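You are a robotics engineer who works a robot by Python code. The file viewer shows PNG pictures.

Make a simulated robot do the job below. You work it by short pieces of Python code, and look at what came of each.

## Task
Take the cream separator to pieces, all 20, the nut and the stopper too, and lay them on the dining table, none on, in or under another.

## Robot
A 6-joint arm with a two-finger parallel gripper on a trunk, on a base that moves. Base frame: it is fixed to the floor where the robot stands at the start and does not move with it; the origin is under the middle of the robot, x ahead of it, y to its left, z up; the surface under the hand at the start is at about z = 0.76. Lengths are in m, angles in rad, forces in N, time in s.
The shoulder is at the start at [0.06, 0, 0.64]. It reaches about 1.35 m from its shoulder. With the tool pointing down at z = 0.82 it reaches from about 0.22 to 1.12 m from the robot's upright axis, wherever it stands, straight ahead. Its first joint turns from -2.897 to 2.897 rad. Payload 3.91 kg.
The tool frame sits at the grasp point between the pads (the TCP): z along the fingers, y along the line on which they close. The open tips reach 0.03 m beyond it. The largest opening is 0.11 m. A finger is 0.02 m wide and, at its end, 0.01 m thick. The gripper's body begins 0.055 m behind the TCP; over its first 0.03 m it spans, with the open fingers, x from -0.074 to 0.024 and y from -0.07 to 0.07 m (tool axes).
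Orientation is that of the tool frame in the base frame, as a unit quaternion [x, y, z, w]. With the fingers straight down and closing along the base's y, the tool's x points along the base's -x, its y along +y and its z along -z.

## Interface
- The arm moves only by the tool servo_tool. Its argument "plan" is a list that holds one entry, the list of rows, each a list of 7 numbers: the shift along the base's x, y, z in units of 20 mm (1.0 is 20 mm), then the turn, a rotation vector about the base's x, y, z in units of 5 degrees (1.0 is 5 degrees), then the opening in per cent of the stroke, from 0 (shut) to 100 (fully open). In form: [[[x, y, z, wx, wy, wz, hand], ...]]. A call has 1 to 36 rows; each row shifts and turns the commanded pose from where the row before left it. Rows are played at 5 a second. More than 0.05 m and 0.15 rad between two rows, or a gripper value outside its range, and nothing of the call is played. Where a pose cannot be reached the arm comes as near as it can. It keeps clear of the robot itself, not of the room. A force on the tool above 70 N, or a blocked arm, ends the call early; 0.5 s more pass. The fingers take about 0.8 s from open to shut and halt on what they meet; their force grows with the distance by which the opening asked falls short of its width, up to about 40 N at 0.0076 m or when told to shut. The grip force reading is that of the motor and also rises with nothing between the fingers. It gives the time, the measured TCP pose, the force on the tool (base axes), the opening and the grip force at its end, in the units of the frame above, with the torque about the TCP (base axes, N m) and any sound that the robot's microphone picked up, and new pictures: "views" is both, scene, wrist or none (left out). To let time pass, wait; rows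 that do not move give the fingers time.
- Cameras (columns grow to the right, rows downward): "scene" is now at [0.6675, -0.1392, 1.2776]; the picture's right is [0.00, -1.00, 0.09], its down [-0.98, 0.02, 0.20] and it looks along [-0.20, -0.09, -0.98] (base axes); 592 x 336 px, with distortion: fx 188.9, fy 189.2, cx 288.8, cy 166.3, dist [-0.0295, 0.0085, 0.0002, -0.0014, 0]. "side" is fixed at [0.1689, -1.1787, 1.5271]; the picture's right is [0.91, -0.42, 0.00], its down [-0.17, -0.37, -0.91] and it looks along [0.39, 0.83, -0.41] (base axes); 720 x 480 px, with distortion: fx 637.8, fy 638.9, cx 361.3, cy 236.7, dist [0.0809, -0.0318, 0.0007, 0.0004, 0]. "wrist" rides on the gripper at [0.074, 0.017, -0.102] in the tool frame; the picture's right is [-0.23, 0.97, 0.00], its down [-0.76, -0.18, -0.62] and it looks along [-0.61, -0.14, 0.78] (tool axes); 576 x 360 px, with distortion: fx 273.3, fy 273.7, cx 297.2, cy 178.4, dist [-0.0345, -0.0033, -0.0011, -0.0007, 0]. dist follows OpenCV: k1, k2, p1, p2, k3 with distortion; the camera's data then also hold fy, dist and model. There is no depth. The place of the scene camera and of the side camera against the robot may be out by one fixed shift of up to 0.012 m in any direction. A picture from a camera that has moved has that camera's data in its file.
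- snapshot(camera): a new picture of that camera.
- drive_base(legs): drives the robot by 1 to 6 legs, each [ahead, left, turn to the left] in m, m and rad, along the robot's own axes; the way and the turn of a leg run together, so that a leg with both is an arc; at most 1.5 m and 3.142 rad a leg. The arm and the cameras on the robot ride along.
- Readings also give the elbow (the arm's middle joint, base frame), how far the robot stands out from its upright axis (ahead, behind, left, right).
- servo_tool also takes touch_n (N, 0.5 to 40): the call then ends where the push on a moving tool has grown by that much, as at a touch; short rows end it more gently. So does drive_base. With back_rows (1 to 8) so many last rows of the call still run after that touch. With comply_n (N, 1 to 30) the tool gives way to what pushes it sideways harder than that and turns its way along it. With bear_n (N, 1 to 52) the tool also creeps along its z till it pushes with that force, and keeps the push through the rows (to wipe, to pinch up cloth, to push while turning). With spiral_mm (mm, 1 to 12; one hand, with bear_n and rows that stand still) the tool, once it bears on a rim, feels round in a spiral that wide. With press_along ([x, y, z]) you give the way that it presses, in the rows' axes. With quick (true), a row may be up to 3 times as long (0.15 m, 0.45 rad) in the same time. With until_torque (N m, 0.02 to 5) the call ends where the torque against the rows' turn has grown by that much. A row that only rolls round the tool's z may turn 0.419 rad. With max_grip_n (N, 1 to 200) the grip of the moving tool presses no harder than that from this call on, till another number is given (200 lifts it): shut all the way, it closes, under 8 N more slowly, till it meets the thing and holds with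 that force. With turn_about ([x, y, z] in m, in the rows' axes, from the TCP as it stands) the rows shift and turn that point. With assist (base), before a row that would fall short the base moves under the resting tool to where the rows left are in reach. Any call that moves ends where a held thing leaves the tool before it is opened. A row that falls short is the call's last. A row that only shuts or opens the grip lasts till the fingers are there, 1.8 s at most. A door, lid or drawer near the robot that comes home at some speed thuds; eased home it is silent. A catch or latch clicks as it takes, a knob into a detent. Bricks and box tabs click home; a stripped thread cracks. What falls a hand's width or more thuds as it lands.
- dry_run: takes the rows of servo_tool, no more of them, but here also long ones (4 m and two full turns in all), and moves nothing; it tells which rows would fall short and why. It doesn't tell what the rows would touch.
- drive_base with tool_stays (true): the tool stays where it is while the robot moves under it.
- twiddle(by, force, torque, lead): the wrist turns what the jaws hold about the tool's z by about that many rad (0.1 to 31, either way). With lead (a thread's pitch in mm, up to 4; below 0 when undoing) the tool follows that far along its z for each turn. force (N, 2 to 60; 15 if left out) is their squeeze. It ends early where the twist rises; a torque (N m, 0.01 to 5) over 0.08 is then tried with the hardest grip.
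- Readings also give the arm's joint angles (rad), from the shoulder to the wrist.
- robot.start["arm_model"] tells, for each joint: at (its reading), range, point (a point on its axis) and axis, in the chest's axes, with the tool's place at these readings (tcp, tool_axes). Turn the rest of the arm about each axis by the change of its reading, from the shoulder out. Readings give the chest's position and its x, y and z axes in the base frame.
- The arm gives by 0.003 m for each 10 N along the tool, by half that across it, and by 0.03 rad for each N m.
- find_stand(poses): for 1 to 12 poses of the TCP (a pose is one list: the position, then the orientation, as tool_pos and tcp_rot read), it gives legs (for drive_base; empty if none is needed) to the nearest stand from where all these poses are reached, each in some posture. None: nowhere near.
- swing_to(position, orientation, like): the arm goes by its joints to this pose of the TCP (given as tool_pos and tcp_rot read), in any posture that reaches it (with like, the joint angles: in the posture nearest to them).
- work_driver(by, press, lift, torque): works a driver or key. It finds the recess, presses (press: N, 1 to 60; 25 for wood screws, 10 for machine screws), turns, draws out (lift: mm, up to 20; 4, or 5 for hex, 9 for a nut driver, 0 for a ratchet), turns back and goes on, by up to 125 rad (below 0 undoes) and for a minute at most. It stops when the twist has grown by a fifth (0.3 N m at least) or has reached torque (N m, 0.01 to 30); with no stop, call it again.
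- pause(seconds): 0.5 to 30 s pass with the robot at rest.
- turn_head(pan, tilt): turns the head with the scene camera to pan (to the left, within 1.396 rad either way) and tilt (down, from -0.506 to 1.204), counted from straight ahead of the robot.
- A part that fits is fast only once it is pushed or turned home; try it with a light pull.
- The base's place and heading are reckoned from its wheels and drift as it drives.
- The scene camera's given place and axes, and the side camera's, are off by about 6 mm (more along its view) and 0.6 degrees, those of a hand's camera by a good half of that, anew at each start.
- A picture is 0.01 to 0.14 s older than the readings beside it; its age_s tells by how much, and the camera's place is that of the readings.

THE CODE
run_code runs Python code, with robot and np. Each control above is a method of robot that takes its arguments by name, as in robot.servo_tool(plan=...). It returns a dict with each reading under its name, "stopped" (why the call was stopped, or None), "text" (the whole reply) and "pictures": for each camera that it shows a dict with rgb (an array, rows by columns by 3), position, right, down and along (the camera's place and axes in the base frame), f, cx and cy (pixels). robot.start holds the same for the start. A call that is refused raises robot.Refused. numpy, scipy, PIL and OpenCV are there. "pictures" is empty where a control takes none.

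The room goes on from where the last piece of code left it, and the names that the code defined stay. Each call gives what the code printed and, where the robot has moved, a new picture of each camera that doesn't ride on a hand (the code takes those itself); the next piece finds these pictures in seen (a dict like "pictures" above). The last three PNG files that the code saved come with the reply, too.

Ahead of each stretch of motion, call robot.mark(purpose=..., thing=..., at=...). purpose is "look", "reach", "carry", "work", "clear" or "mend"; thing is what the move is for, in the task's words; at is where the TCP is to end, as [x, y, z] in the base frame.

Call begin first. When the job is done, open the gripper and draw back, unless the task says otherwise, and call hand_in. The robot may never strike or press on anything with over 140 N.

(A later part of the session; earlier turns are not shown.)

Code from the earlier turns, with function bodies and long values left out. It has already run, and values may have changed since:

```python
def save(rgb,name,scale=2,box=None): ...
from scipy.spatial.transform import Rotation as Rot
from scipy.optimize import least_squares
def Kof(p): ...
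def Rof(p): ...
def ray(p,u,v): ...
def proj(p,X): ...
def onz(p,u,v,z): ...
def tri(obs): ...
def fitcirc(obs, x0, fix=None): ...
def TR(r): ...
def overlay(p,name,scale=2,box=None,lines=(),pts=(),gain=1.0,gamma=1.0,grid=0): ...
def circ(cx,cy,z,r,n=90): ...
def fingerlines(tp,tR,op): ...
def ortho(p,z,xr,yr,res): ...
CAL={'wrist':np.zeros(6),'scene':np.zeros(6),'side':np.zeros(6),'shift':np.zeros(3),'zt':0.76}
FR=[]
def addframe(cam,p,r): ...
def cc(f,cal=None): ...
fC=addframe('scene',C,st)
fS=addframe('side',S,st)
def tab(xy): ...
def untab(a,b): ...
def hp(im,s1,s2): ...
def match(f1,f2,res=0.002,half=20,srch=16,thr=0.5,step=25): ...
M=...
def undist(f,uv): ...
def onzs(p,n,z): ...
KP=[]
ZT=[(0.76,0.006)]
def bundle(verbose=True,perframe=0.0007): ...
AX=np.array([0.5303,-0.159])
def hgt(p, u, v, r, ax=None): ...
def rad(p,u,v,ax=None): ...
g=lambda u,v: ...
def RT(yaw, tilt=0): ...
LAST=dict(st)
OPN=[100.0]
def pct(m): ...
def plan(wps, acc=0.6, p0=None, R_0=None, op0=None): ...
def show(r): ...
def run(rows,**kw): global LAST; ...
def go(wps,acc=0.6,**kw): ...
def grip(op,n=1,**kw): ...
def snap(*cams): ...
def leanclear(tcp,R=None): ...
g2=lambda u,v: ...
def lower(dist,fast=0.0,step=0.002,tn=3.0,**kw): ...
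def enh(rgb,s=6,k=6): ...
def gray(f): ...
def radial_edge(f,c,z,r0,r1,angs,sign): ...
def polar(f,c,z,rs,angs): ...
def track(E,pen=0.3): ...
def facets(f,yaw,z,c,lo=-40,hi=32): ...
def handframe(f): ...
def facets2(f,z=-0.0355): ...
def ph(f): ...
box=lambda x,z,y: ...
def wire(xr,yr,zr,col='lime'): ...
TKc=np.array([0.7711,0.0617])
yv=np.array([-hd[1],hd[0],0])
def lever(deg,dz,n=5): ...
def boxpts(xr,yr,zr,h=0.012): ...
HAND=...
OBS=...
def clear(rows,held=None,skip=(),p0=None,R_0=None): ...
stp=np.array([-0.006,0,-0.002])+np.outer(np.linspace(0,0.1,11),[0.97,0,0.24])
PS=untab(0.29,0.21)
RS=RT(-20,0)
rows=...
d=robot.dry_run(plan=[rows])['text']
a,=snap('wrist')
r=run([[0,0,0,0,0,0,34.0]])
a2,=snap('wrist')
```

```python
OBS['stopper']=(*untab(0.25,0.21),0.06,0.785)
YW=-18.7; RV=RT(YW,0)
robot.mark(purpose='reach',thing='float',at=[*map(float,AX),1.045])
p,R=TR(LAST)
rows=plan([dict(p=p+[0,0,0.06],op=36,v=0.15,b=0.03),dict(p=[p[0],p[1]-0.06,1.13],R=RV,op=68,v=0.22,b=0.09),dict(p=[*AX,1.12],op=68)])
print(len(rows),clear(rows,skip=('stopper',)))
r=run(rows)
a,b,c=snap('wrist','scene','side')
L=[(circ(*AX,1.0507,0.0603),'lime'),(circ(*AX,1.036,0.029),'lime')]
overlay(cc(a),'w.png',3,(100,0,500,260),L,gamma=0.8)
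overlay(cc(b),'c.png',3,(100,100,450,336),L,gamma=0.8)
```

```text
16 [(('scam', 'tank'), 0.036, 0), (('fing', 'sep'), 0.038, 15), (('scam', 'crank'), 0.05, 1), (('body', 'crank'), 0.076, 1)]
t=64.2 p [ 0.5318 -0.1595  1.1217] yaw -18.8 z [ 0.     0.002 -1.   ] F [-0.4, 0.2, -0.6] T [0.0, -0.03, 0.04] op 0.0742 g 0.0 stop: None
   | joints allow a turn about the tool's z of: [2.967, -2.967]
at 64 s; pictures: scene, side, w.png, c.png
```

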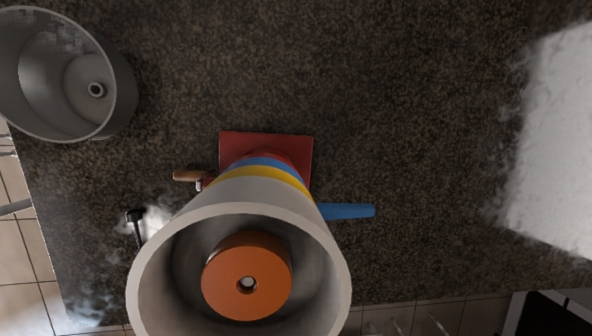

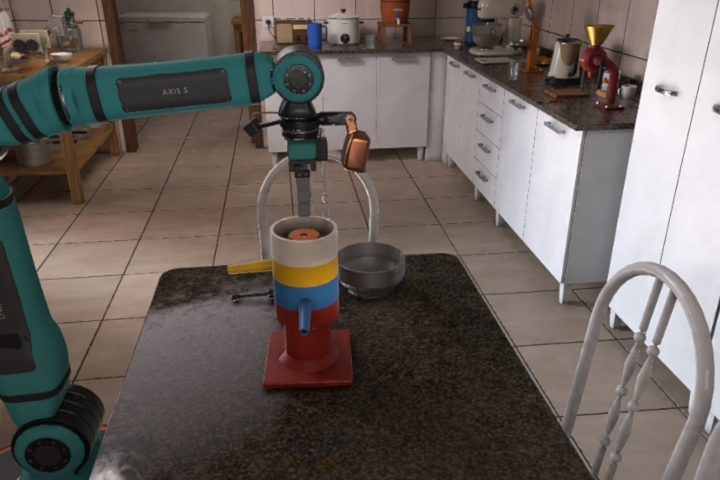

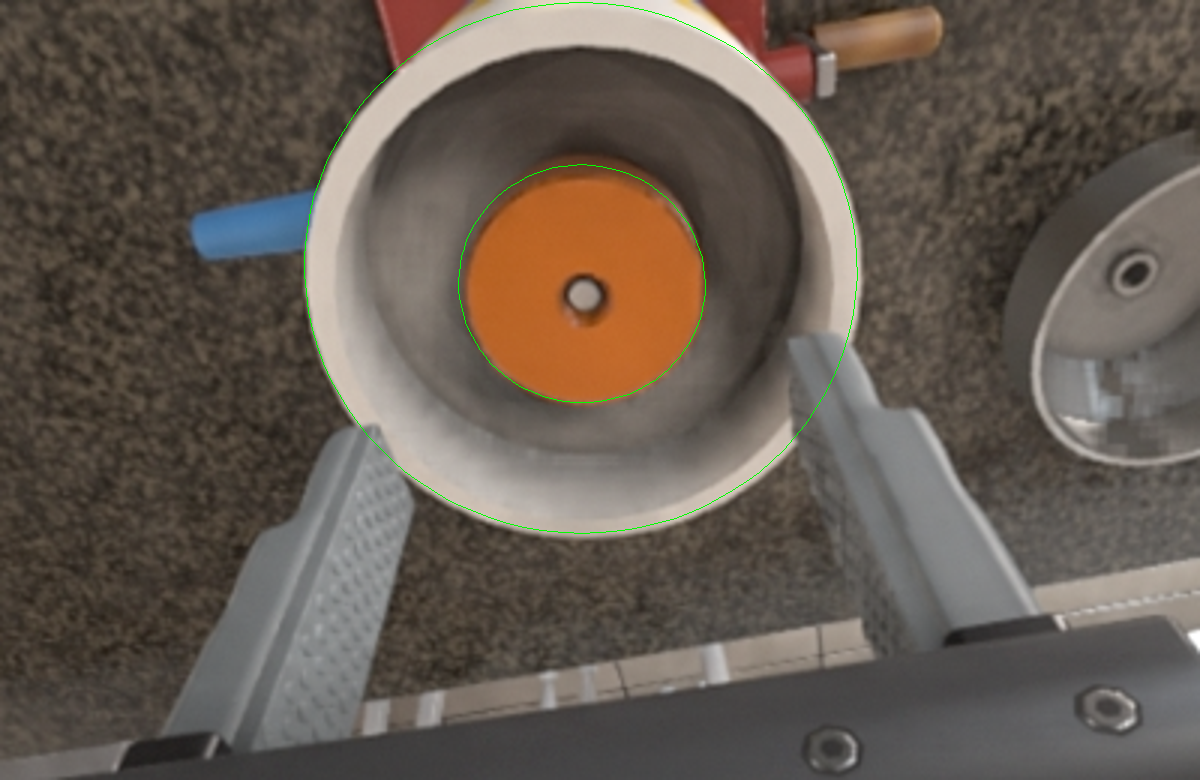

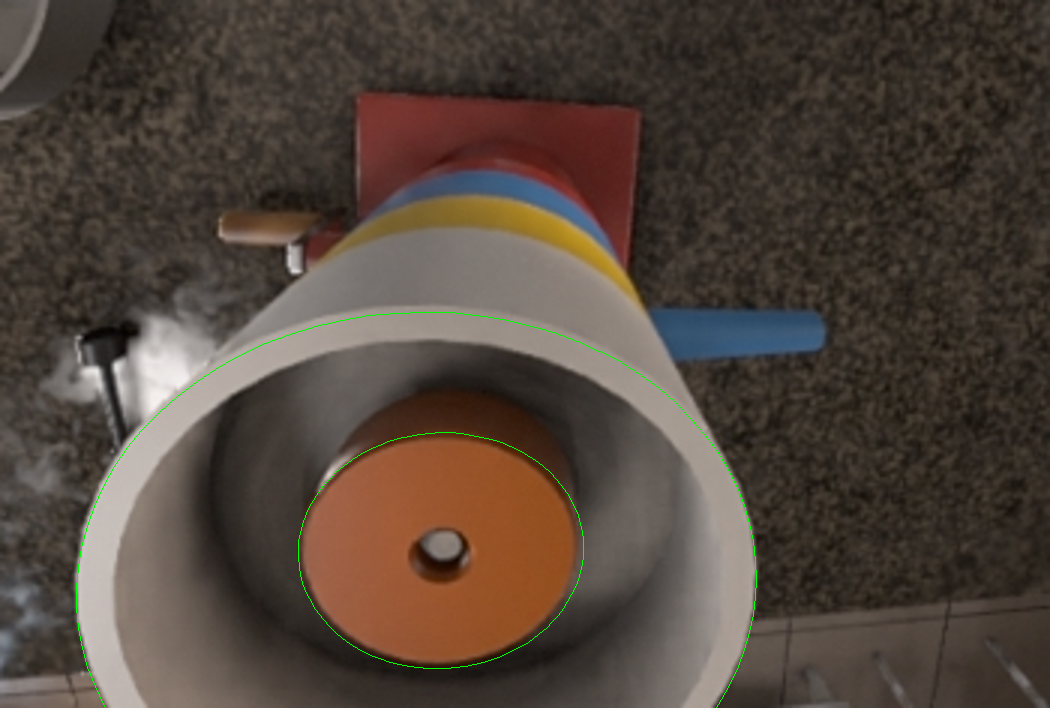

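```python
fa,fb,fc=a,b,c
new=[]
for f1,f2 in ((fa,fb),(fa,fC),(fb,fC),(fa,fS),(FR[12],fC),(FR[13],fC),(FR[15],fC),(FR[16],fC),(FR[21],fC),(FR[22],fC),(FR[23],fC),(FR[24],fC),(FR[4],fC),(FR[10],fC)):
    m=match(f1,f2,srch=8,thr=0.7,step=16,half=14); print(f1['id'],f2['id'],len(m),np.round(np.median([q[5:7] for q in m],0),4) if m else ''); new+=m
M+=new
bundle()
```

```text
42 43 99 [ 0.0004 -0.0017]
42 0 138 [0.0006 0.0011]
43 0 272 [0.0004 0.0024]
42 2 29 [-0.0004  0.0004]
12 0 35 [-0.0001  0.0065]
13 0 25 [0.0013 0.0063]
15 0 6 [0.0017 0.0068]
16 0 16 [0.0012 0.002 ]
21 0 0 
22 0 8 [ 0.0044 -0.0033]
23 0 3 [0.0002 0.0062]
24 0 16 [0.0104 0.0003]
4 0 117 [0.0075 0.0033]
10 0 42 [0.0076 0.0074]
{'wrist': array([ 0.0008, -0.0029, -0.0051,  0.0071, -0.0058,  0.0036]), 'scene': array([ 0.0051, -0.0079, -0.005 ,  0.0044,  0.0089,  0.0091]), 'side': array([ 0.0045,  0.0131,  0.0053,  0.0026,  0.0019, -0.0022]), 'shift': array([-0.0025, -0.0026, -0.0073]), 'zt': np.float64(0.7599788398963593)}
sd [0.0005 0.0007 0.0008 0.0009 0.0009 0.0006 0.0003 0.0002 0.0002 0.0005 0.0005 0.0003 0.0018 0.0017 0.0016 0.0011 0.0012 0.0011 0.0004 0.0004 0.0009
 0.0009]
0 scene 1 wrist 70 [0.5261 0.3503] [0.5261 0.406 ]
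0 scene 2 side 75 [-0.0794  0.0752] [0.3018 0.1341]
1 wrist 2 side 32 [-0.332  -0.0719] [0.332  0.2311]
42 wrist 43 scene 99 [ 0.425  -0.3638] [0.4264 0.3638]
42 wrist 0 scene 138 [0.547  0.0471] [0.5649 0.1357]
43 scene 0 scene 272 [0.1004 0.2764] [0.1493 0.3095]
42 wrist 2 side 29 [0.367  0.0612] [0.367  0.0813]
12 wrist 0 scene 35 [-0.8331  0.3074] [0.8331 0.3119]
13 scene 0 scene 25 [-0.6024  0.3093] [0.6024 0.4732]
15 wrist 0 scene 6 [1.9208 0.8896] [1.9208 0.8896]
16 scene 0 scene 16 [0.8357 0.1977] [0.8357 0.295 ]
22 scene 0 scene 8 [-0.6371 -0.2681] [0.6371 0.6082]
23 wrist 0 scene 3 [-0.2614 -0.3462] [0.2614 0.3462]
24 scene 0 scene 16 [ 0.2814 -0.1757] [0.2814 0.1757]
4 scene 0 scene 117 [-0.1603 -0.1765] [0.2799 0.2132]
10 scene 0 scene 42 [-0.1268 -0.086 ] [0.1668 0.1276]
side [0.4344 0.1851]
side [0.5605 0.1336]
wrist [-2.0311  2.787 ]
wrist [2.4062 1.5514]
at 64 s; pictures: none, as the robot has not moved
```

```python
def pkey(f): return tuple(np.round(f['tp'],4))
def cc(f,cal=None):
    cal=cal or CAL
    d=cal[f['cam']]; R=Rof(f); q=dict(f)
    pos=np.array(f['position'])+R.T@d[:3]+(cal['shift'] if f['cam']=='scene' else 0)
    R2=Rot.from_rotvec(d[3:]).as_matrix()@R
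    e=cal.get('pose',{}).get(pkey(f)) if f['cam']!='side' else None
    if e is not None:
        E=Rot.from_rotvec(e[3:]).as_matrix(); pos=f['tp']+E@(pos-f['tp'])+e[:3]; R2=R2@E.T
    q['position']=pos; q['right'],q['down'],q['along']=R2
    return q
def bundle(verbose=True):
    groups={}
    for q in M: groups.setdefault((q[0],q[1]),[]).append(q)
    G=[(FR[a],FR[b],undist(FR[a],[q[2] for q in g]),undist(FR[b],[q[3] for q in g])) for (a,b),g in groups.items()]
    keys=sorted({pkey(f) for g in G for f in g[:2] if f['cam']!='side'})
    def unpack(x): return {'wrist':x[0:6],'scene':x[6:12],'side':x[12:18],'shift':x[18:21],'zt':x[21],'pose':{k:x[22+6*i:28+6*i] for i,k in enumerate(keys)}}
    def res(x):
        c=unpack(x);out=[];c0=dict(c);c0['pose']={}
        for f1,f2,n1,n2 in G:
            d=(onzs(cc(f1,c),n1,c['zt'])-onzs(cc(f2,c),n2,c['zt']))[:,:2]
            out.append(d.ravel()/0.0005/max(1,np.sqrt(len(n1)/15)))
        for f,X,uv,s in KP: out.append((proj(cc(f,c0),X)[0]-uv)/(s*0.6))
        out+= [c['wrist'][:3]/0.0025,c['wrist'][3:]/0.005,c['scene'][:3]/0.005,c['scene'][3:]/0.008,c['side'][:3]/0.01,c['side'][3:]/0.008,c['shift']/0.006]
        for k in keys: out+=[c['pose'][k][:3]/0.0006,c['pose'][k][3:]/0.002]
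        out.append([(c['zt']-z)/s for z,s in ZT])
        return np.concatenate(out)
    x0=np.r_[CAL['wrist'],CAL['scene'],CAL['side'],CAL['shift'],CAL['zt'],np.zeros(6*len(keys))]
    r=least_squares(res,x0,loss='soft_l1',f_scale=2,x_scale=0.01)
    CAL.update(unpack(r.x))
    sd=np.sqrt(np.diag(np.linalg.inv(r.jac.T@r.jac)))
    if verbose:
        print({k:v for k,v in CAL.items() if k!='pose'});print('sd',sd[:22])
        for k,v in CAL['pose'].items(): print(np.array(k),v*1000)
        for f1,f2,n1,n2 in G:
            d=(onzs(cc(f1),n1,CAL['zt'])-onzs(cc(f2),n2,CAL['zt']))[:,:2]
            print(f1['id'],f2['id'],len(n1),np.round(np.median(abs(d),0)*1000,2),end='; ')
        c0=dict(CAL);c0['pose']={}
        for f,X,uv,s in KP: print(f['cam'],proj(cc(f,c0),X)[0]-uv)
bundle()
def px(box,s): return lambda u,v:(box[0]+u/s-0.5,box[1]+v/s-0.5)
gw=px((100,0),3);gc=px((100,100),3);A_,B_=cc(fa),cc(fb)
fl=[(A_,*gw(u,v)) for u,v in [(468,295),(585,177),(703,285),(585,405),(503,375),(667,372),(505,208),(665,205)]]+[(B_,*gc(u,v)) for u,v in [(302,552),(440,436),(577,548),(437,662),(345,470),(540,470),(345,632),(535,630)]]
print('float',fitcirc(fl,[*AX,1.036,0.029]))
ch=[(A_,*gw(u,v)) for u,v in [(305,272),(859,272),(585,539),(395,465),(775,462),(400,66),(765,66)]]+[(B_,*gc(u,v)) for u,v in [(77,590),(756,580),(430,305),(215,358),(640,355),(100,700),(722,700)]]
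print('chamber outer',fitcirc(ch,[*AX,1.05,0.06]))
ch=[(A_,*gw(u,v)) for u,v in [(335,272),(833,272),(585,47),(420,112),(750,112)]]+[(B_,*gc(u,v)) for u,v in [(113,590),(722,580),(430,340),(240,385),(610,385)]]
print('chamber inner',fitcirc(ch,[*AX,1.05,0.054]))
print('float bottom',hgt(B_,*gc(455,390),0.029))
print('blue tip',tri([(A_,*gw(195,238)),(B_,*gc(824,329)),(cc(fc),303.8,331)]))
print('crank tip',tri([(A_,*gw(942,28)),(B_,*gc(221,227))]))
```

```text
{'wrist': array([ 0.0002, -0.003 , -0.0049,  0.0086, -0.0065,  0.0024]), 'scene': array([ 0.0054, -0.0084, -0.0051,  0.0042,  0.0097,  0.0081]), 'side': array([ 0.0036,  0.0134,  0.0069,  0.0021,  0.0011, -0.0019]), 'shift': array([-0.0025, -0.0027, -0.007 ]), 'zt': np.float64(0.760664130611233)}
sd [0.0004 0.0005 0.0006 0.0011 0.0013 0.0011 0.0003 0.0003 0.0006 0.0011 0.0009 0.0014 0.0018 0.0009 0.0018 0.0005 0.0012 0.0007 0.0002 0.0002 0.0009
 0.0007]
[ 0.4732 -0.1396  1.1856] [ 0.4032 -0.1704 -0.9036 -0.2128  0.6442  0.862 ]
[ 0.5318 -0.1595  1.1217] [-0.2475  0.1343 -0.1363  0.1383  0.6653  1.4083]
[ 0.5801 -0.1288  1.2583] [-0.2606  0.0143 -0.1496  0.2228 -0.0528  1.1929]
[0.7542 0.0689 0.8895] [ 0.0332 -0.0023 -0.2133 -0.1421  0.0669  0.8628]
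[0.7705 0.0615 0.8799] [-0.3478 -0.4104 -0.0802 -0.0272  0.487  -3.152 ]
[0.7711 0.0606 0.8804] [ 0.113   0.4187  0.5223 -0.8629 -3.2283  2.0936]
[0.7713 0.0621 0.8803] [ 0.5219 -0.0854  0.1615  0.2768 -0.7558  0.5479]
[0.772  0.0632 0.8805] [ 0.2372 -0.1246  0.1229 -0.0845 -0.7024 -3.5451]
0 1 70 [0.41 0.17]; 0 2 75 [0.17 0.15]; 1 2 32 [0.19 0.18]; 42 43 99 [0.36 0.12]; 42 0 138 [0.24 0.14]; 43 0 272 [0.29 0.19]; 42 2 29 [0.14 0.09]; 12 0 35 [0.18 0.11]; 13 0 25 [0.18 0.14]; 15 0 6 [0.15 0.42]; 16 0 16 [0.17 0.15]; 22 0 8 [0.1  0.22]; 23 0 3 [0.18 0.19]; 24 0 16 [0.15 0.08]; 4 0 117 [0.22 0.13]; 10 0 42 [0.11 0.09]; side [0.3578 0.2119]
side [0.5504 0.1636]
wrist [-1.1193  2.3752]
wrist [3.0279 1.3995]
float (array([ 0.5297, -0.1591,  1.0359,  0.0283]), array([-1.2366,  0.1345,  0.8238,  0.2623,  0.146 ,  0.3505, -0.8467,  1.2283, -0.5865, -0.2257,  0.7617, -0.1636, -0.9858,  0.4348, -0.6207,
        0.7503]))
chamber outer (array([ 0.5293, -0.1593,  1.0495,  0.0622]), array([-1.5879, -0.0987,  0.4955, -1.1412, -0.167 , -0.6337,  1.1351, -1.1783, -0.2389, -1.3248, -0.3371,  2.7604,  0.9889,  1.1984]))
chamber inner (array([ 0.5302, -0.1592,  1.0497,  0.0554]), array([ 0.1244,  1.1535,  0.7745, -1.4134,  0.0528, -0.6016,  0.3384, -1.161 , -0.1431,  1.1731]))
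float bottom 1.0210974576957157
blue tip (array([ 0.4757, -0.2951,  0.9202]), [array([0. , 1.1]), array([-0.5,  0.7]), array([-0. ,  0.3])])
crank tip (array([ 0.5915, -0.003 ,  0.7883]), [array([-0.4, -0.1]), array([-0.4, -0.1])])
at 64 s; pictures: none, as the robot has not moved
```

```python
AX=np.array([0.5300,-0.1592])
r=go([dict(p=[*AX,1.053],R=RV,op=62,v=0.12)])
r=grip(0,max_grip_n=15)
PF=untab(0.12,0.32)
robot.mark(purpose='carry',thing='float',at=[*map(float,PF),0.795])
p,R=TR(LAST)
r=go([dict(p=p+[0,0,0.02],v=0.06),dict(p=p+[0,0,0.06],v=0.12)])
a,b,c=snap('wrist','scene','side')
overlay(cc(a),'w.png',2,None,gamma=0.8)
```

```text
t=65.9 p [ 0.5301 -0.16    1.0508] yaw -18.6 z [-0.003  0.005 -1.   ] F [-0.3, -0.2, 0.3] T [0.01, 0.0, -0.03] op 0.0683 g 0.1 stop: None
   | joints allow a turn about the tool's z of: [2.967, -2.967]
t=67.6 p [ 0.5298 -0.1601  1.051 ] yaw -18.6 z [-0.001  0.006 -1.   ] F [-0.5, 0.5, 0.5] T [0.01, 0.02, -0.02] op 0.0575 g 12.0 stop: None
   | mean force: [-0.05, -0.09, 0.22]
   | joints allow a turn about the tool's z of: [2.967, -2.967]
t=69.2 p [ 0.5291 -0.159   1.1118] yaw -18.6 z [-0.002 -0.002 -1.   ] F [0.3, 0.1, 0.2] T [-0.02, 0.01, 0.0] op 0.0575 g 12.1 stop: None
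   | joints allow a turn about the tool's z of: [2.967, -2.967]
at 69 s; pictures: scene, side, w.png
```

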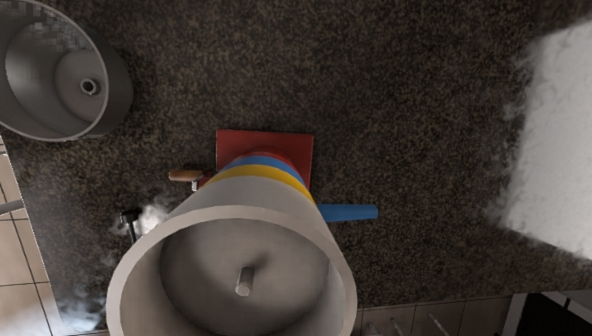

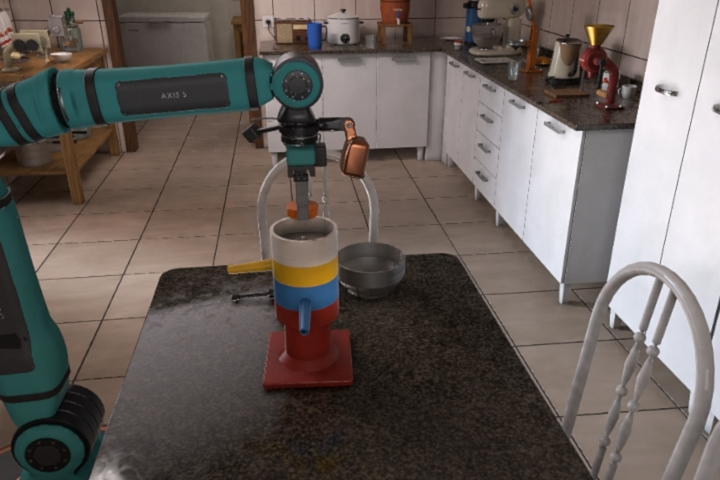

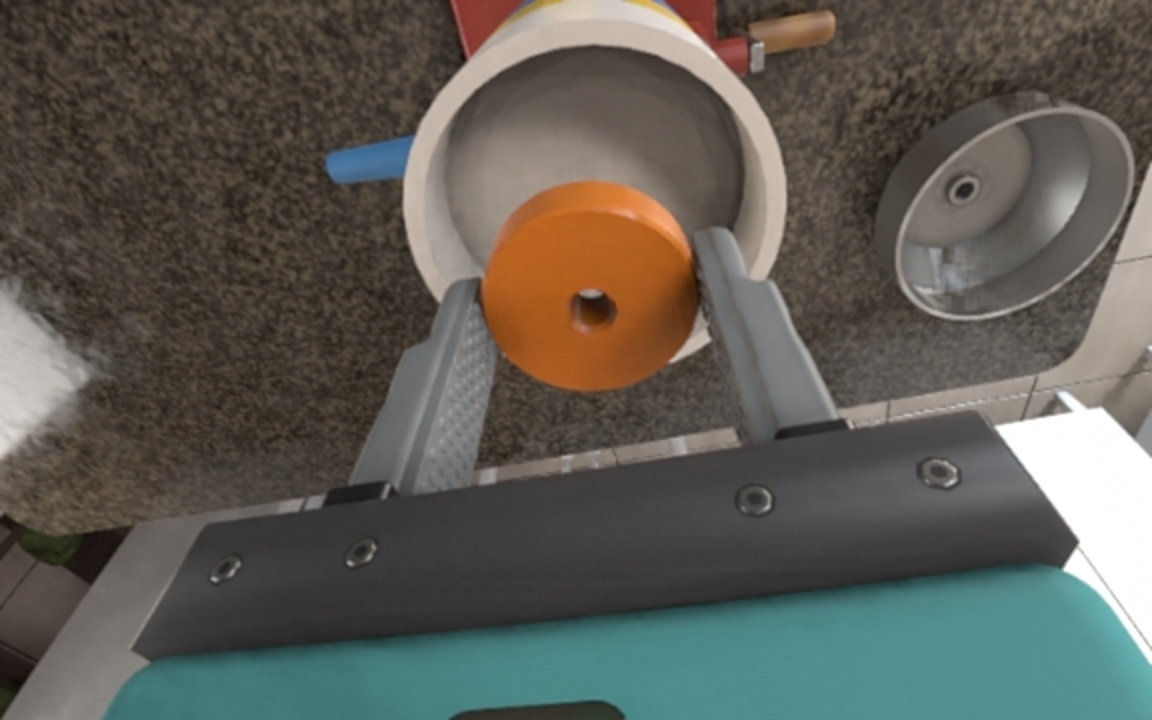

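```python
fl_a,fl_b=a,b
EST=list(TR(LAST))
def run(rows,**kw):
    global LAST
    assert len(rows)<=36,len(rows)
    r=robot.servo_tool(plan=[[[float(x) for x in q] for q in rows]],**kw); LAST=r; OPN[0]=rows[-1][6]; show(r)
    pm,Rm=TR(r); p,R=EST
    for q in rows: p=p+np.array(q[:3])*0.02; R=Rot.from_rotvec(np.radians(np.array(q[3:6])*5))*R
    if r['stopped'] or kw.get('turn_about') or kw.get('bear_n') or np.linalg.norm(pm-p)>0.004: EST[:]=[pm,Rm]
    else: EST[:]=[p+0.35*(pm-p),Rot.from_rotvec(0.35*(Rm*R.inv()).as_rotvec())*R]
    return r
_plan=plan
def plan(wps,acc=0.6,p0=None,R_0=None,op0=None):
    if p0 is None: p0,R_0=EST
    return _plan(wps,acc,p0,R_0,op0)
def show(r):
    p,R=TR(r); z=R.apply([0,0,1]); y=R.apply([0,1,0])
    print('t=%.1f'%r['time_s'],'p',p,'yaw %.1f'%np.degrees(np.arctan2(-y[0],y[1])),'z',np.round(z[:2],3),'F',r['ft_force'],'T',r['ft_torque'],'op',r['opening'],'g',r['grip_force'],'stop:',(r['stopped'] or '')[:60])
    known=('time_s','tool_pos','tcp_rot','ft_force','ft_torque','opening','grip_force','elbow','robot x','stands out','chest','head pan','joint angles','joints allow','stopped in')
    for l in r['text'].split('\n'):
        if not l.startswith(known): print('   |',l)
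OBS['crank']=(0.58,-0.04,0.045,0.87)
def disk(r_,z0,z1,c=(0,0)):
    t=np.linspace(0,2*np.pi,24,endpoint=False); return np.vstack([np.c_[c[0]+r_*np.cos(t),c[1]+r_*np.sin(t),np.full(24,z)] for z in (z0,z1)])
p=EST[0]
rows=plan([dict(p=[*(PF+0.12*(p[:2]-PF)),1.09],v=0.22,b=0.10),dict(p=[*PF,0.86],v=0.22,b=0.05),dict(p=[*PF,0.806],v=0.14)])
print(len(rows),clear(rows,disk(0.029,0.015,0.036)));d=robot.dry_run(plan=[rows])['text']; print(d)
if d.startswith('every') and clear(rows,disk(0.029,0.015,0.036))[0][1]>0.012:
    r=run(rows); r=lower(0.020,fast=0.005,tn=2.0)
    print(r['joint angles'],r['stands out'])
g_=px((0,0),2)
print('floor',fitcirc([(cc(fl_a),*g_(u,v)) for u,v in [(446,170),(470,110),(590,48),(700,95),(743,170),(460,235)]]+[(cc(fl_b),u,v) for u,v in [(160,265),(328,265),(175,305),(312,305)]],[*AX,1.02,0.0555],fix={3:0.0555}))
```

```text
16 [(('held', 'sep'), 0.017, 2), (('fing', 'sep'), 0.024, 2), (('scam', 'yspout'), 0.032, 10), (('held', 'yspout'), 0.064, 6)]
every row is in reach
t=73.0 p [0.3368 0.0665 0.8072] yaw -18.6 z [-0.001  0.006] F [-1.0, -0.6, -0.9] T [0.03, 0.03, 0.03] op 0.0575 g 12.1 stop: 
t=75.0 p [0.337  0.0657 0.7946] yaw -18.6 z [-0.001  0.006] F [-0.7, 0.0, -0.3] T [0.02, 0.01, -0.02] op 0.0575 g 12.4 stop: stopped in row 7: the force on the tool changed by as much a
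[-0.227, -0.48, 0.0, 2.484, 0.005, 1.136, 0.55] [0.461, 0.305, 0.305, 0.305]
floor (array([ 0.5346, -0.1627,  1.0197,  0.0555]), array([ 0.434 ,  0.2612, -0.4695, -2.022 ,  0.6952, -3.0157, -1.9607, -1.6703,  1.2505,  1.7957]))
at 75 s; pictures: scene, side
```

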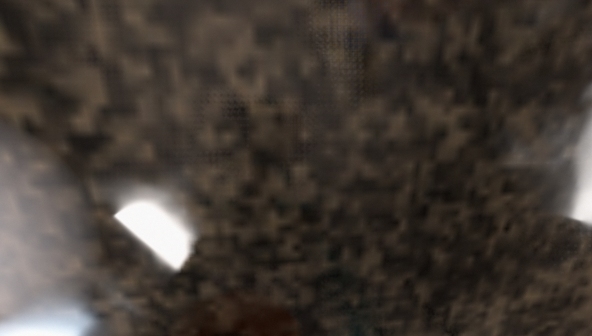

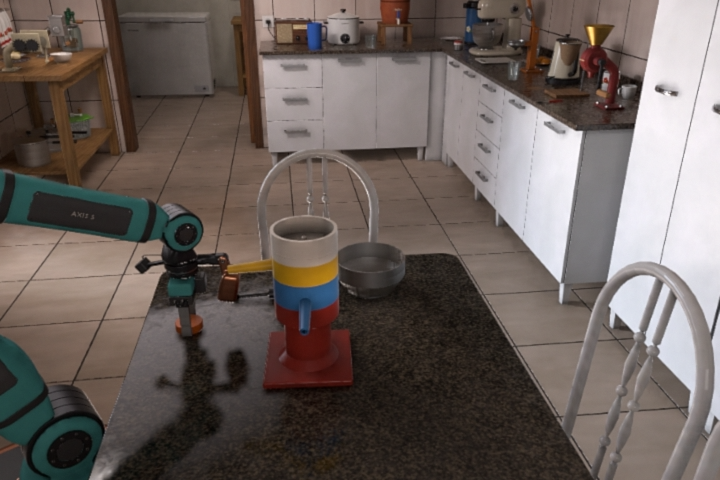

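```python
OBS['float']=(*PF,0.03,0.782)
yL=RV.apply([0,1,0]); xF=-RV.apply([1,0,0])
gch=np.r_[AX,1.054]+0.0585*yL
robot.mark(purpose='clear',thing='float',at=[*map(float,PF),0.85])
r=run([[0,0,0,0,0,0,66.0]]*2)
robot.mark(purpose='reach',thing='float chamber',at=list(map(float,gch)))
p=EST[0]
rows=plan([dict(p=p+[0,0,0.06],op=66,v=0.18,b=0.03),dict(p=[*(p[:2]+0.12*(gch[:2]-p[:2])),1.10],op=40,v=0.22,b=0.09),dict(p=[*gch[:2],1.125],op=28,b=0.03),dict(p=gch,op=28,v=0.10)])
print(len(rows),clear(rows,skip=('float',)),clear(rows[:-6],skip=('float',)))
```

```text
t=75.8 p [0.3364 0.0639 0.7945] yaw -18.6 z [-0.003  0.007] F [0.2, 0.1, -1.3] T [0.0, -0.01, -0.02] op 0.0725 g 0.0 stop: 
   | mean force: [0.05, -0.59, -0.15]
19 [(('fing', 'sep'), -0.028, 18), (('scam', 'yspout'), 0.033, 4), (('scam', 'sep'), 0.053, 18), (('body', 'sep'), 0.057, 18)] [(('scam', 'yspout'), 0.033, 4), (('fing', 'sep'), 0.037, 12), (('scam', 'stopper'), 0.069, 0), (('body', 'yspout'), 0.073, 4)]
at 76 s; pictures: scene, side
```

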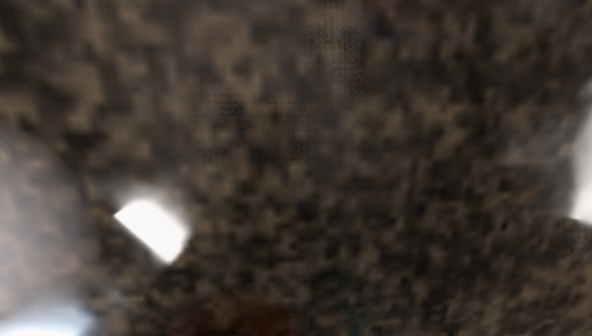

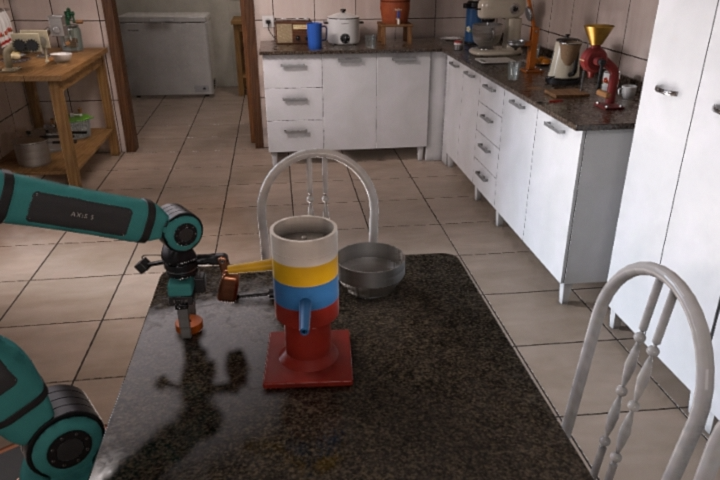

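```python
r=run(rows)
r=grip(0,max_grip_n=200)
PC=untab(0.125,0.125)
robot.mark(purpose='carry',thing='float chamber',at=[*map(float,PC+0.0585*yL[:2]),0.85])
p=EST[0]
r=go([dict(p=p+[0,0,0.012],v=0.04),dict(p=p+[0,0,0.04],v=0.10)])
a,b,c=snap('wrist','scene','side')
overlay(cc(a),'w.png',2,None,gamma=0.8)
overlay(cc(c),'s.png',5,(215,150,400,340),gamma=0.7,grid=10)
```

```text
t=80.4 p [ 0.5506 -0.105   1.0528] yaw -18.4 z [-0.002  0.   ] F [0.5, -0.4, 0.2] T [-0.02, 0.0, -0.02] op 0.0305 g 0.0 stop: 
t=81.0 p [ 0.5506 -0.1048  1.0525] yaw -18.6 z [-0.002  0.   ] F [-1.5, 0.6, -0.1] T [0.01, 0.01, -0.11] op 0.0065 g 39.9 stop: 
   | mean force: [-0.76, 0.4, 0.24]
t=82.3 p [ 0.5507 -0.1039  1.0922] yaw -18.4 z [-0.001  0.004] F [-0.3, -0.4, -2.6] T [0.1, -0.04, -0.01] op 0.0064 g 40.0 stop:
at 82 s; pictures: scene, side, w.png, s.png
```

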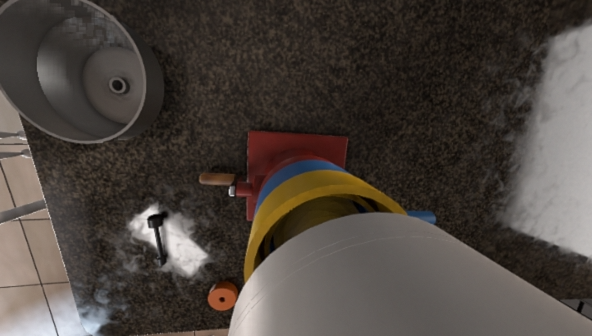

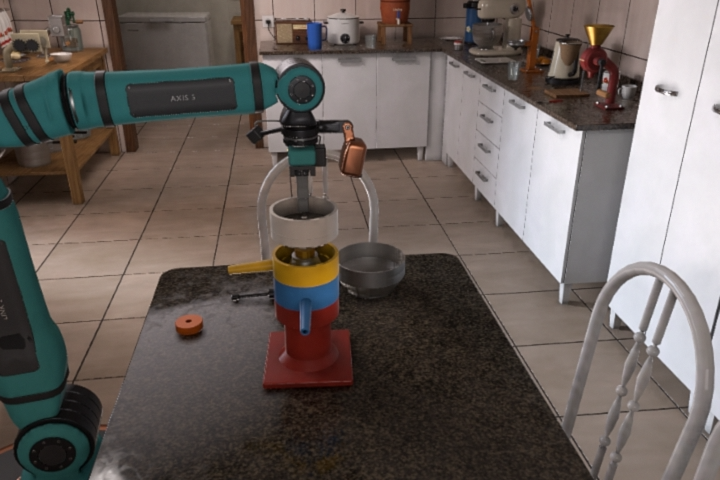

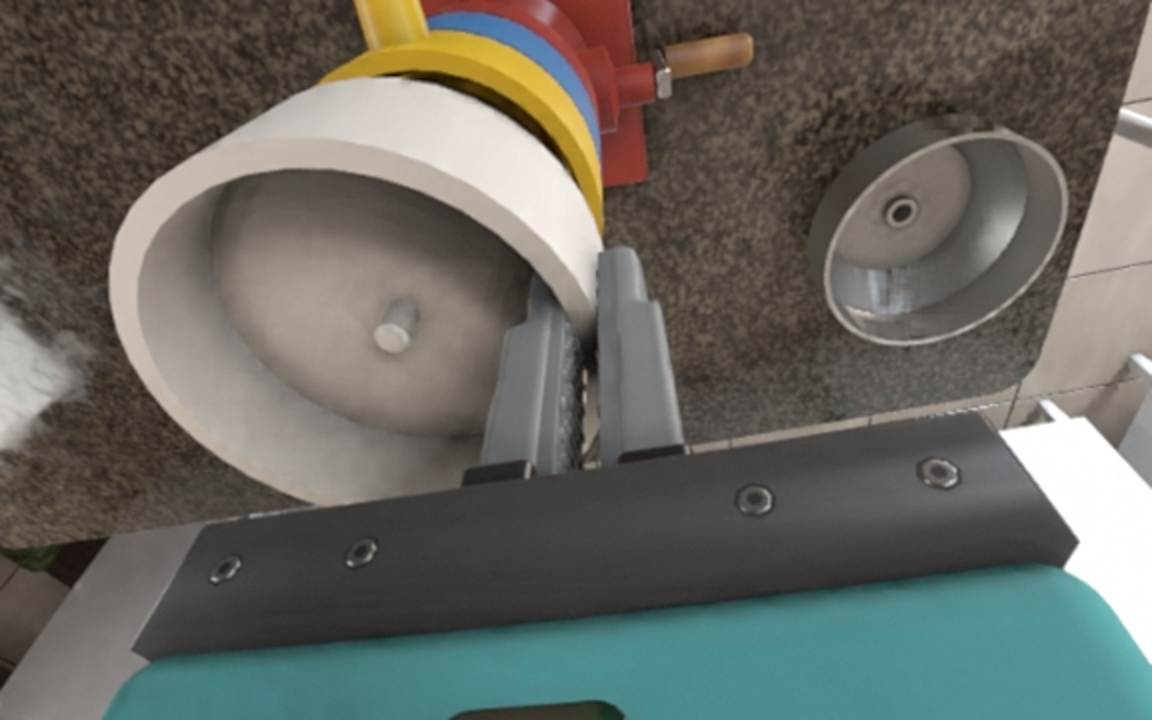

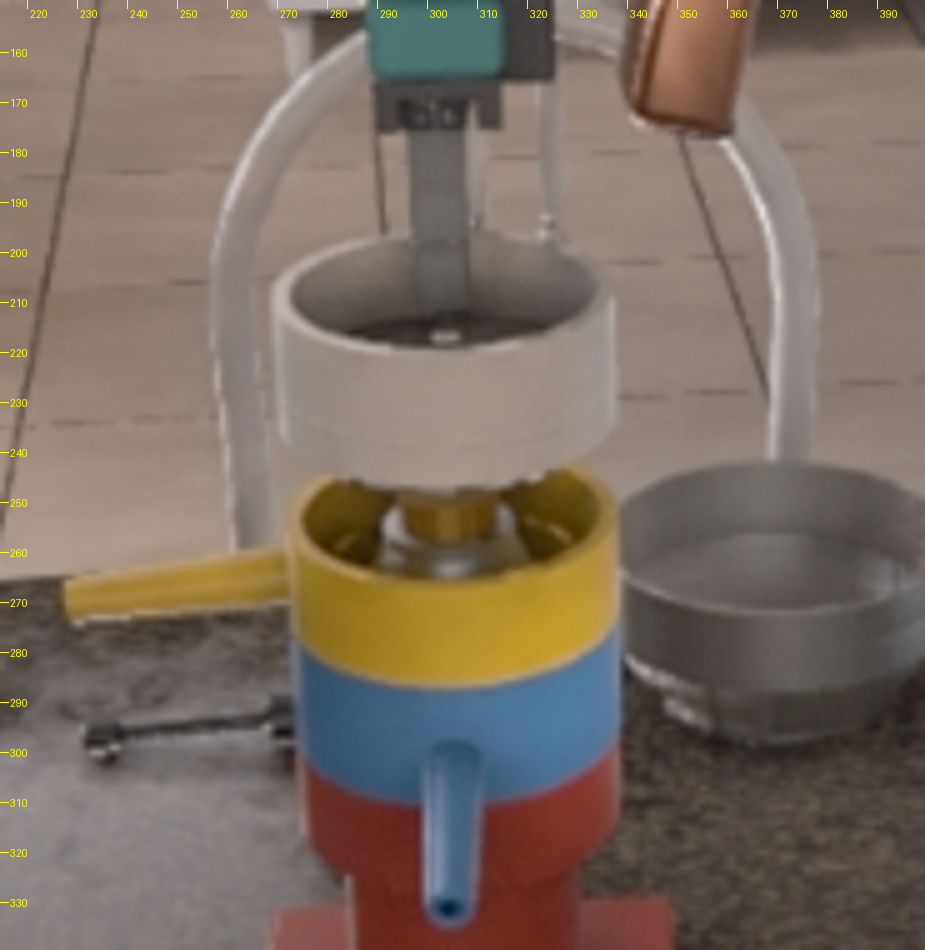

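```python
s2=cc(c); g2=px((215,150),5)
print('bottom',[hgt(s2,*g2(450,490),r_) for r_ in (0.05,0.055,0.06)])
OBS['sep']=(*AX,0.062,1.01)
p=EST[0]; tg=PC+0.0585*yL[:2]
held=disk(0.062,0.0,0.06,(0,-0.0585))
rows=plan([dict(p=p+[-0.01,0.03,0.025],v=0.15,b=0.03),dict(p=[*(tg+0.12*(p[:2]-tg)),1.06],v=0.22,b=0.10),dict(p=[*tg,0.89],v=0.22,b=0.05),dict(p=[*tg,0.834],v=0.14)])
print(len(rows),clear(rows,held));d=robot.dry_run(plan=[rows])['text']; print(d)
if d.startswith('every') and clear(rows,held)[0][1]>0.012:
    r=run(rows); r=lower(0.024,fast=0.005,tn=2.0)
    a,b=snap('wrist','scene'); overlay(cc(a),'w.png',2,None,gamma=0.8)
```

```text
bottom [np.float64(1.032574534514483), np.float64(1.034899835931668), np.float64(1.0372250875206352)]
18 [(('held', 'sep'), 0.025, 0), (('held', 'stopper'), 0.029, 16), (('held', 'yspout'), 0.044, 5), (('fing', 'sep'), 0.056, 0)]
every row is in reach
t=87.0 p [0.4201 0.3043 0.8342] yaw -18.4 z [-0.002  0.002] F [0.4, -0.8, -2.2] T [0.15, 0.0, 0.01] op 0.0064 g 40.0 stop: 
t=89.2 p [0.4198 0.3032 0.8185] yaw -18.4 z [-0.002  0.002] F [0.4, 0.5, -2.3] T [0.11, -0.06, -0.01] op 0.0065 g 39.9 stop: stopped in row 8: the force on the tool changed by as much a
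at 89 s; pictures: scene, side, w.png
```

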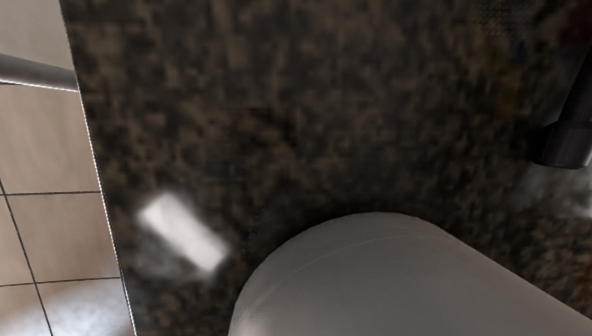

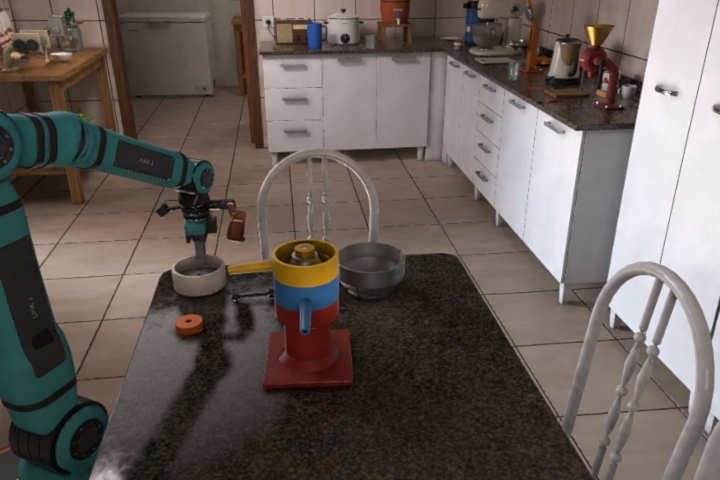

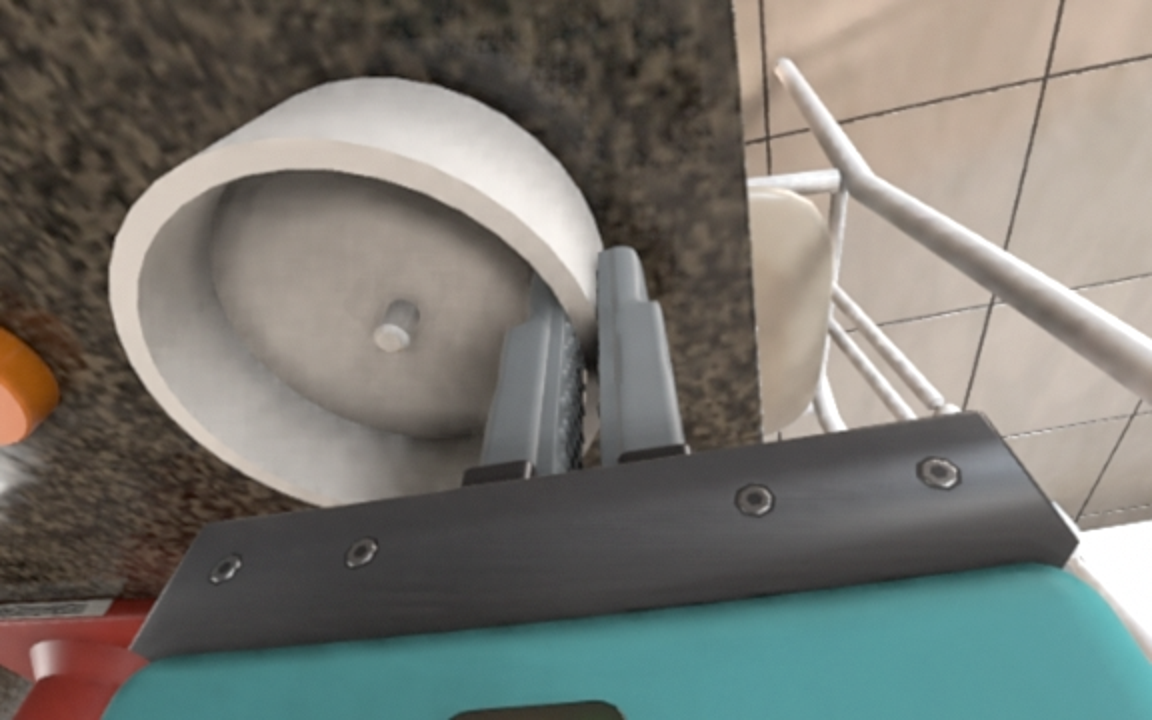

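```python
OBS['chamber']=(*PC,0.063,0.817)
robot.mark(purpose='clear',thing='float chamber',at=[*map(float,tg),0.88])
r=run([[0,0,-0.04,0,0,0,0.0],[0,0,0,0,0,0,24.0],[0,0,0,0,0,0,24.0]])
gy=np.r_[AX,1.008]+0.0585*yL
robot.mark(purpose='reach',thing='cream spout',at=list(map(float,gy)))
p=EST[0]
rows=plan([dict(p=p+[0,0,0.07],op=24,v=0.18,b=0.035),dict(p=[*(p[:2]+0.3*(gy[:2]-p[:2])),1.07],v=0.22,b=0.09),dict(p=[*gy[:2],1.075],op=24)])
print(len(rows),clear(rows,skip=('chamber',)))
r=run(rows)
a,b,c=snap('wrist','scene','side')
L=[(circ(*AX,1.0,0.0615),'lime'),(circ(*AX,1.0,0.0555),'lime')]
overlay(cc(a),'w.png',3.5,(60,0,400,260),L,gamma=0.8)
overlay(cc(b),'c.png',4,(200,100,500,336),L,gamma=0.7)
```

```text
t=90.0 p [0.4186 0.3037 0.818 ] yaw -18.5 z [-0.004  0.001] F [0.5, -0.4, 0.5] T [0.03, 0.0, 0.0] op 0.0265 g 0.0 stop: 
   | mean force: [-0.03, -0.09, 0.21]
17 [(('fing', 'sep'), 0.035, 14), (('fing', 'yspout'), 0.074, 13), (('scam', 'stopper'), 0.1, 0), (('fing', 'stopper'), 0.106, 0)]
t=94.6 p [ 0.5462 -0.1037  1.0748] yaw -18.3 z [-0.002  0.   ] F [0.0, -0.7, -0.2] T [0.01, -0.02, 0.02] op 0.0265 g 0.0 stop:
at 95 s; pictures: scene, side, w.png, c.png
```

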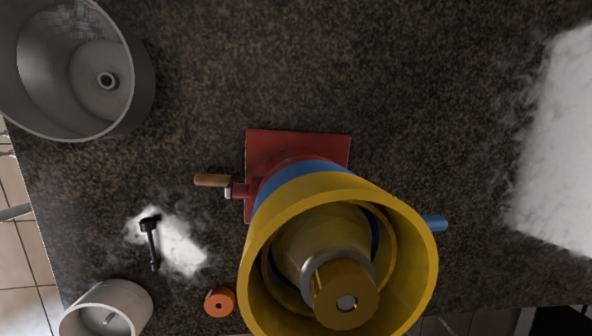

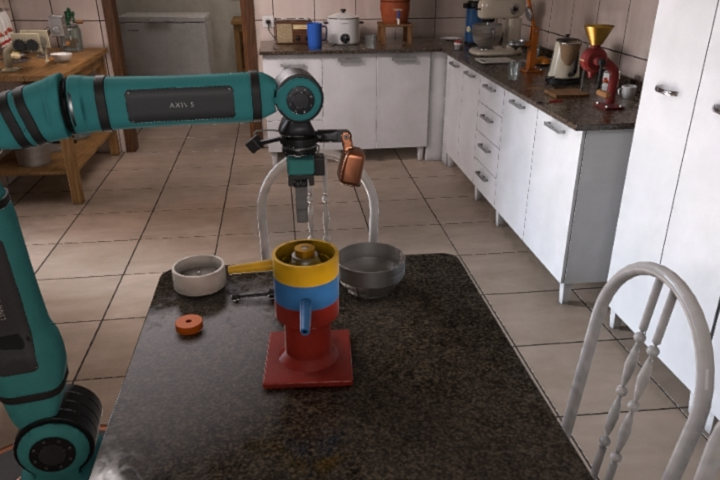

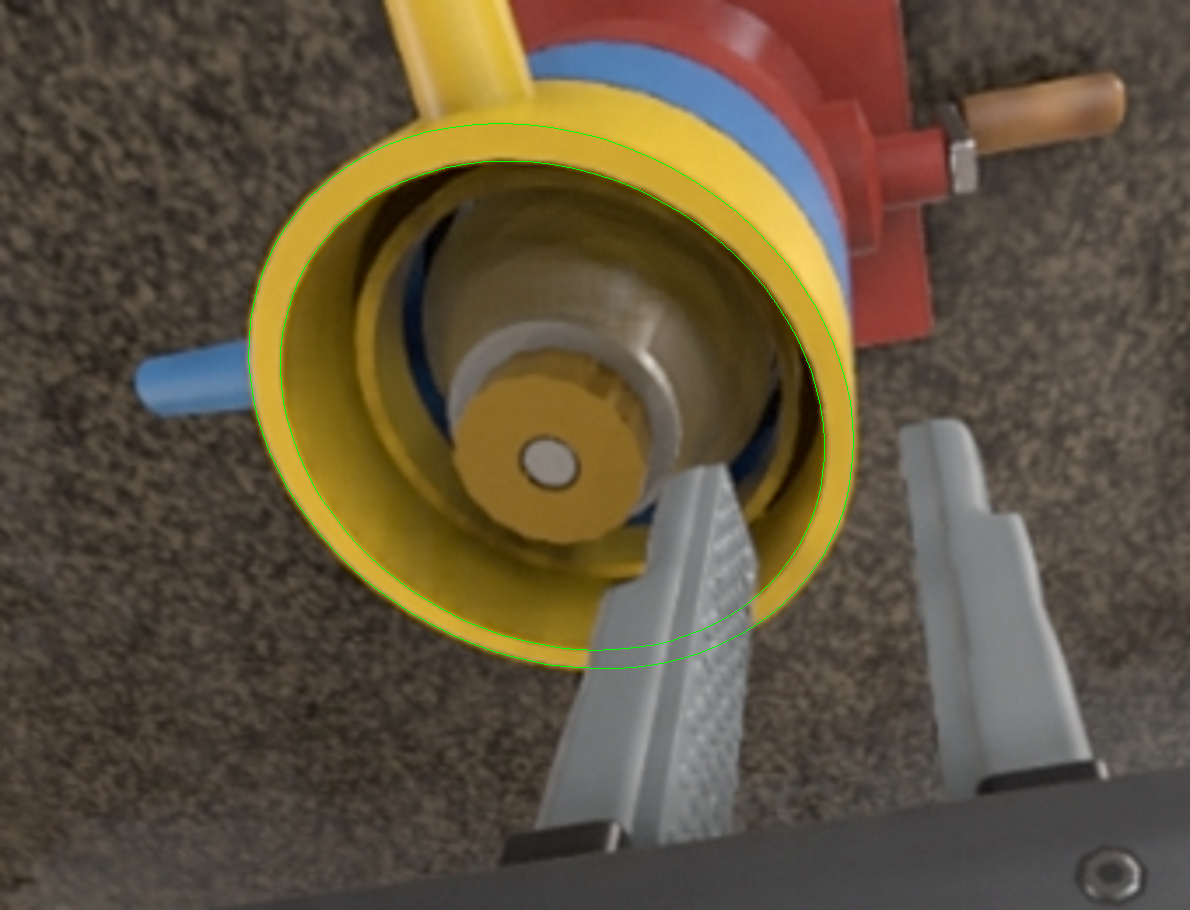

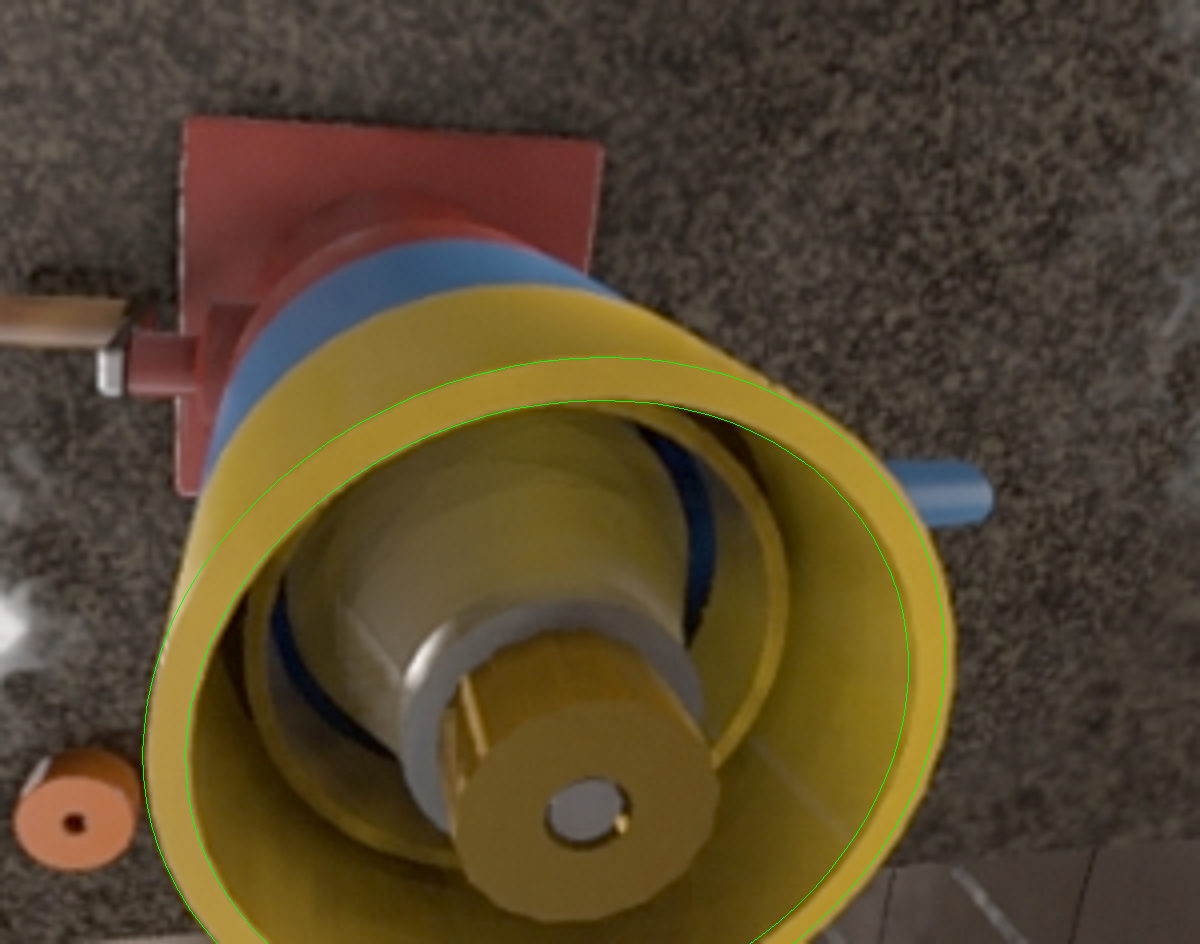

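```python
gw=px((60,0),3.5);gc=px((200,100),4);A_,B_=cc(a),cc(b)
o=[(A_,*gw(u,v)) for u,v in [(356,330),(385,235),(385,445),(480,540),(600,577),(785,490),(800,410)]]+[(B_,*gc(u,v)) for u,v in [(789,595),(755,480),(690,418),(755,720),(243,640),(290,785),(400,858)]]
print('collar outer',fitcirc(o,[*AX,0.975,0.05]))
o=[(A_,*gw(u,v)) for u,v in [(453,445),(540,367),(647,460),(570,542),(480,510),(615,398)]]+[(B_,*gc(u,v)) for u,v in [(453,825),(600,700),(718,790),(575,922),(500,735),(680,880)]]
print('nut top',fitcirc(o,[*AX,1.005,0.018]))
print('post top',tri([(A_,*gw(549,463)),(B_,*gc(586,808))]))
print('nut bottom',hgt(B_,*gc(570,628),0.0185),hgt(A_,*gw(545,349),0.0185))
o=[(A_,*gw(u,v)) for u,v in [(447,410),(540,320),(640,350),(681,435),(470,350)]]+[(B_,*gc(u,v)) for u,v in [(402,720),(450,630),(570,597),(670,640),(703,705),(425,805)]]
print('hood top',fitcirc(o,[*AX,0.985,0.026]))
o=[(A_,*gw(u,v)) for u,v in [(248,355),(500,123),(856,430),(590,668),(330,540),(760,220)]]+[(B_,*gc(u,v)) for u,v in [(146,755),(610,358),(957,660),(300,470),(830,420),(880,870)]]
print('yellow rim',fitcirc(o,[*AX,1.0,0.0615]))
```

```text
collar outer (array([ 0.5303, -0.1596,  0.9778,  0.0499]), array([-1.0243,  0.6944, -1.0759, -0.951 , -0.7324,  1.7923,  0.1441,  0.4809,  0.4159,  0.1303,  1.0906, -1.1733, -0.5478,  0.4432]))
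nut top (array([ 0.528 , -0.1582,  1.0096,  0.0193]), array([-1.9502,  0.6125,  1.428 ,  0.3358,  0.2113,  1.7762, -2.2732, -0.143 ,  0.7661, -0.9369, -0.2197,  1.1062]))
post top (array([ 0.529 , -0.1588,  1.009 ]), [array([-0.6,  0.3]), array([-0.9, -0.2])])
nut bottom 0.9971862331776726 0.9931516388092603
hood top (array([ 0.529 , -0.1585,  0.9949,  0.0241]), array([-0.0718, -0.2632,  1.9496,  1.1459, -0.5431, -1.1298,  1.0109, -1.1586, -0.8917,  1.878 , -1.3789]))
yellow rim (array([ 0.5296, -0.1593,  1.0006,  0.0619]), array([-1.2311, -0.9   ,  0.6501, -0.6762, -2.1063,  2.4581, -1.2825,  0.1284,  1.5145, -0.9331,  1.0244,  0.8708]))
at 95 s; pictures: none, as the robot has not moved
```

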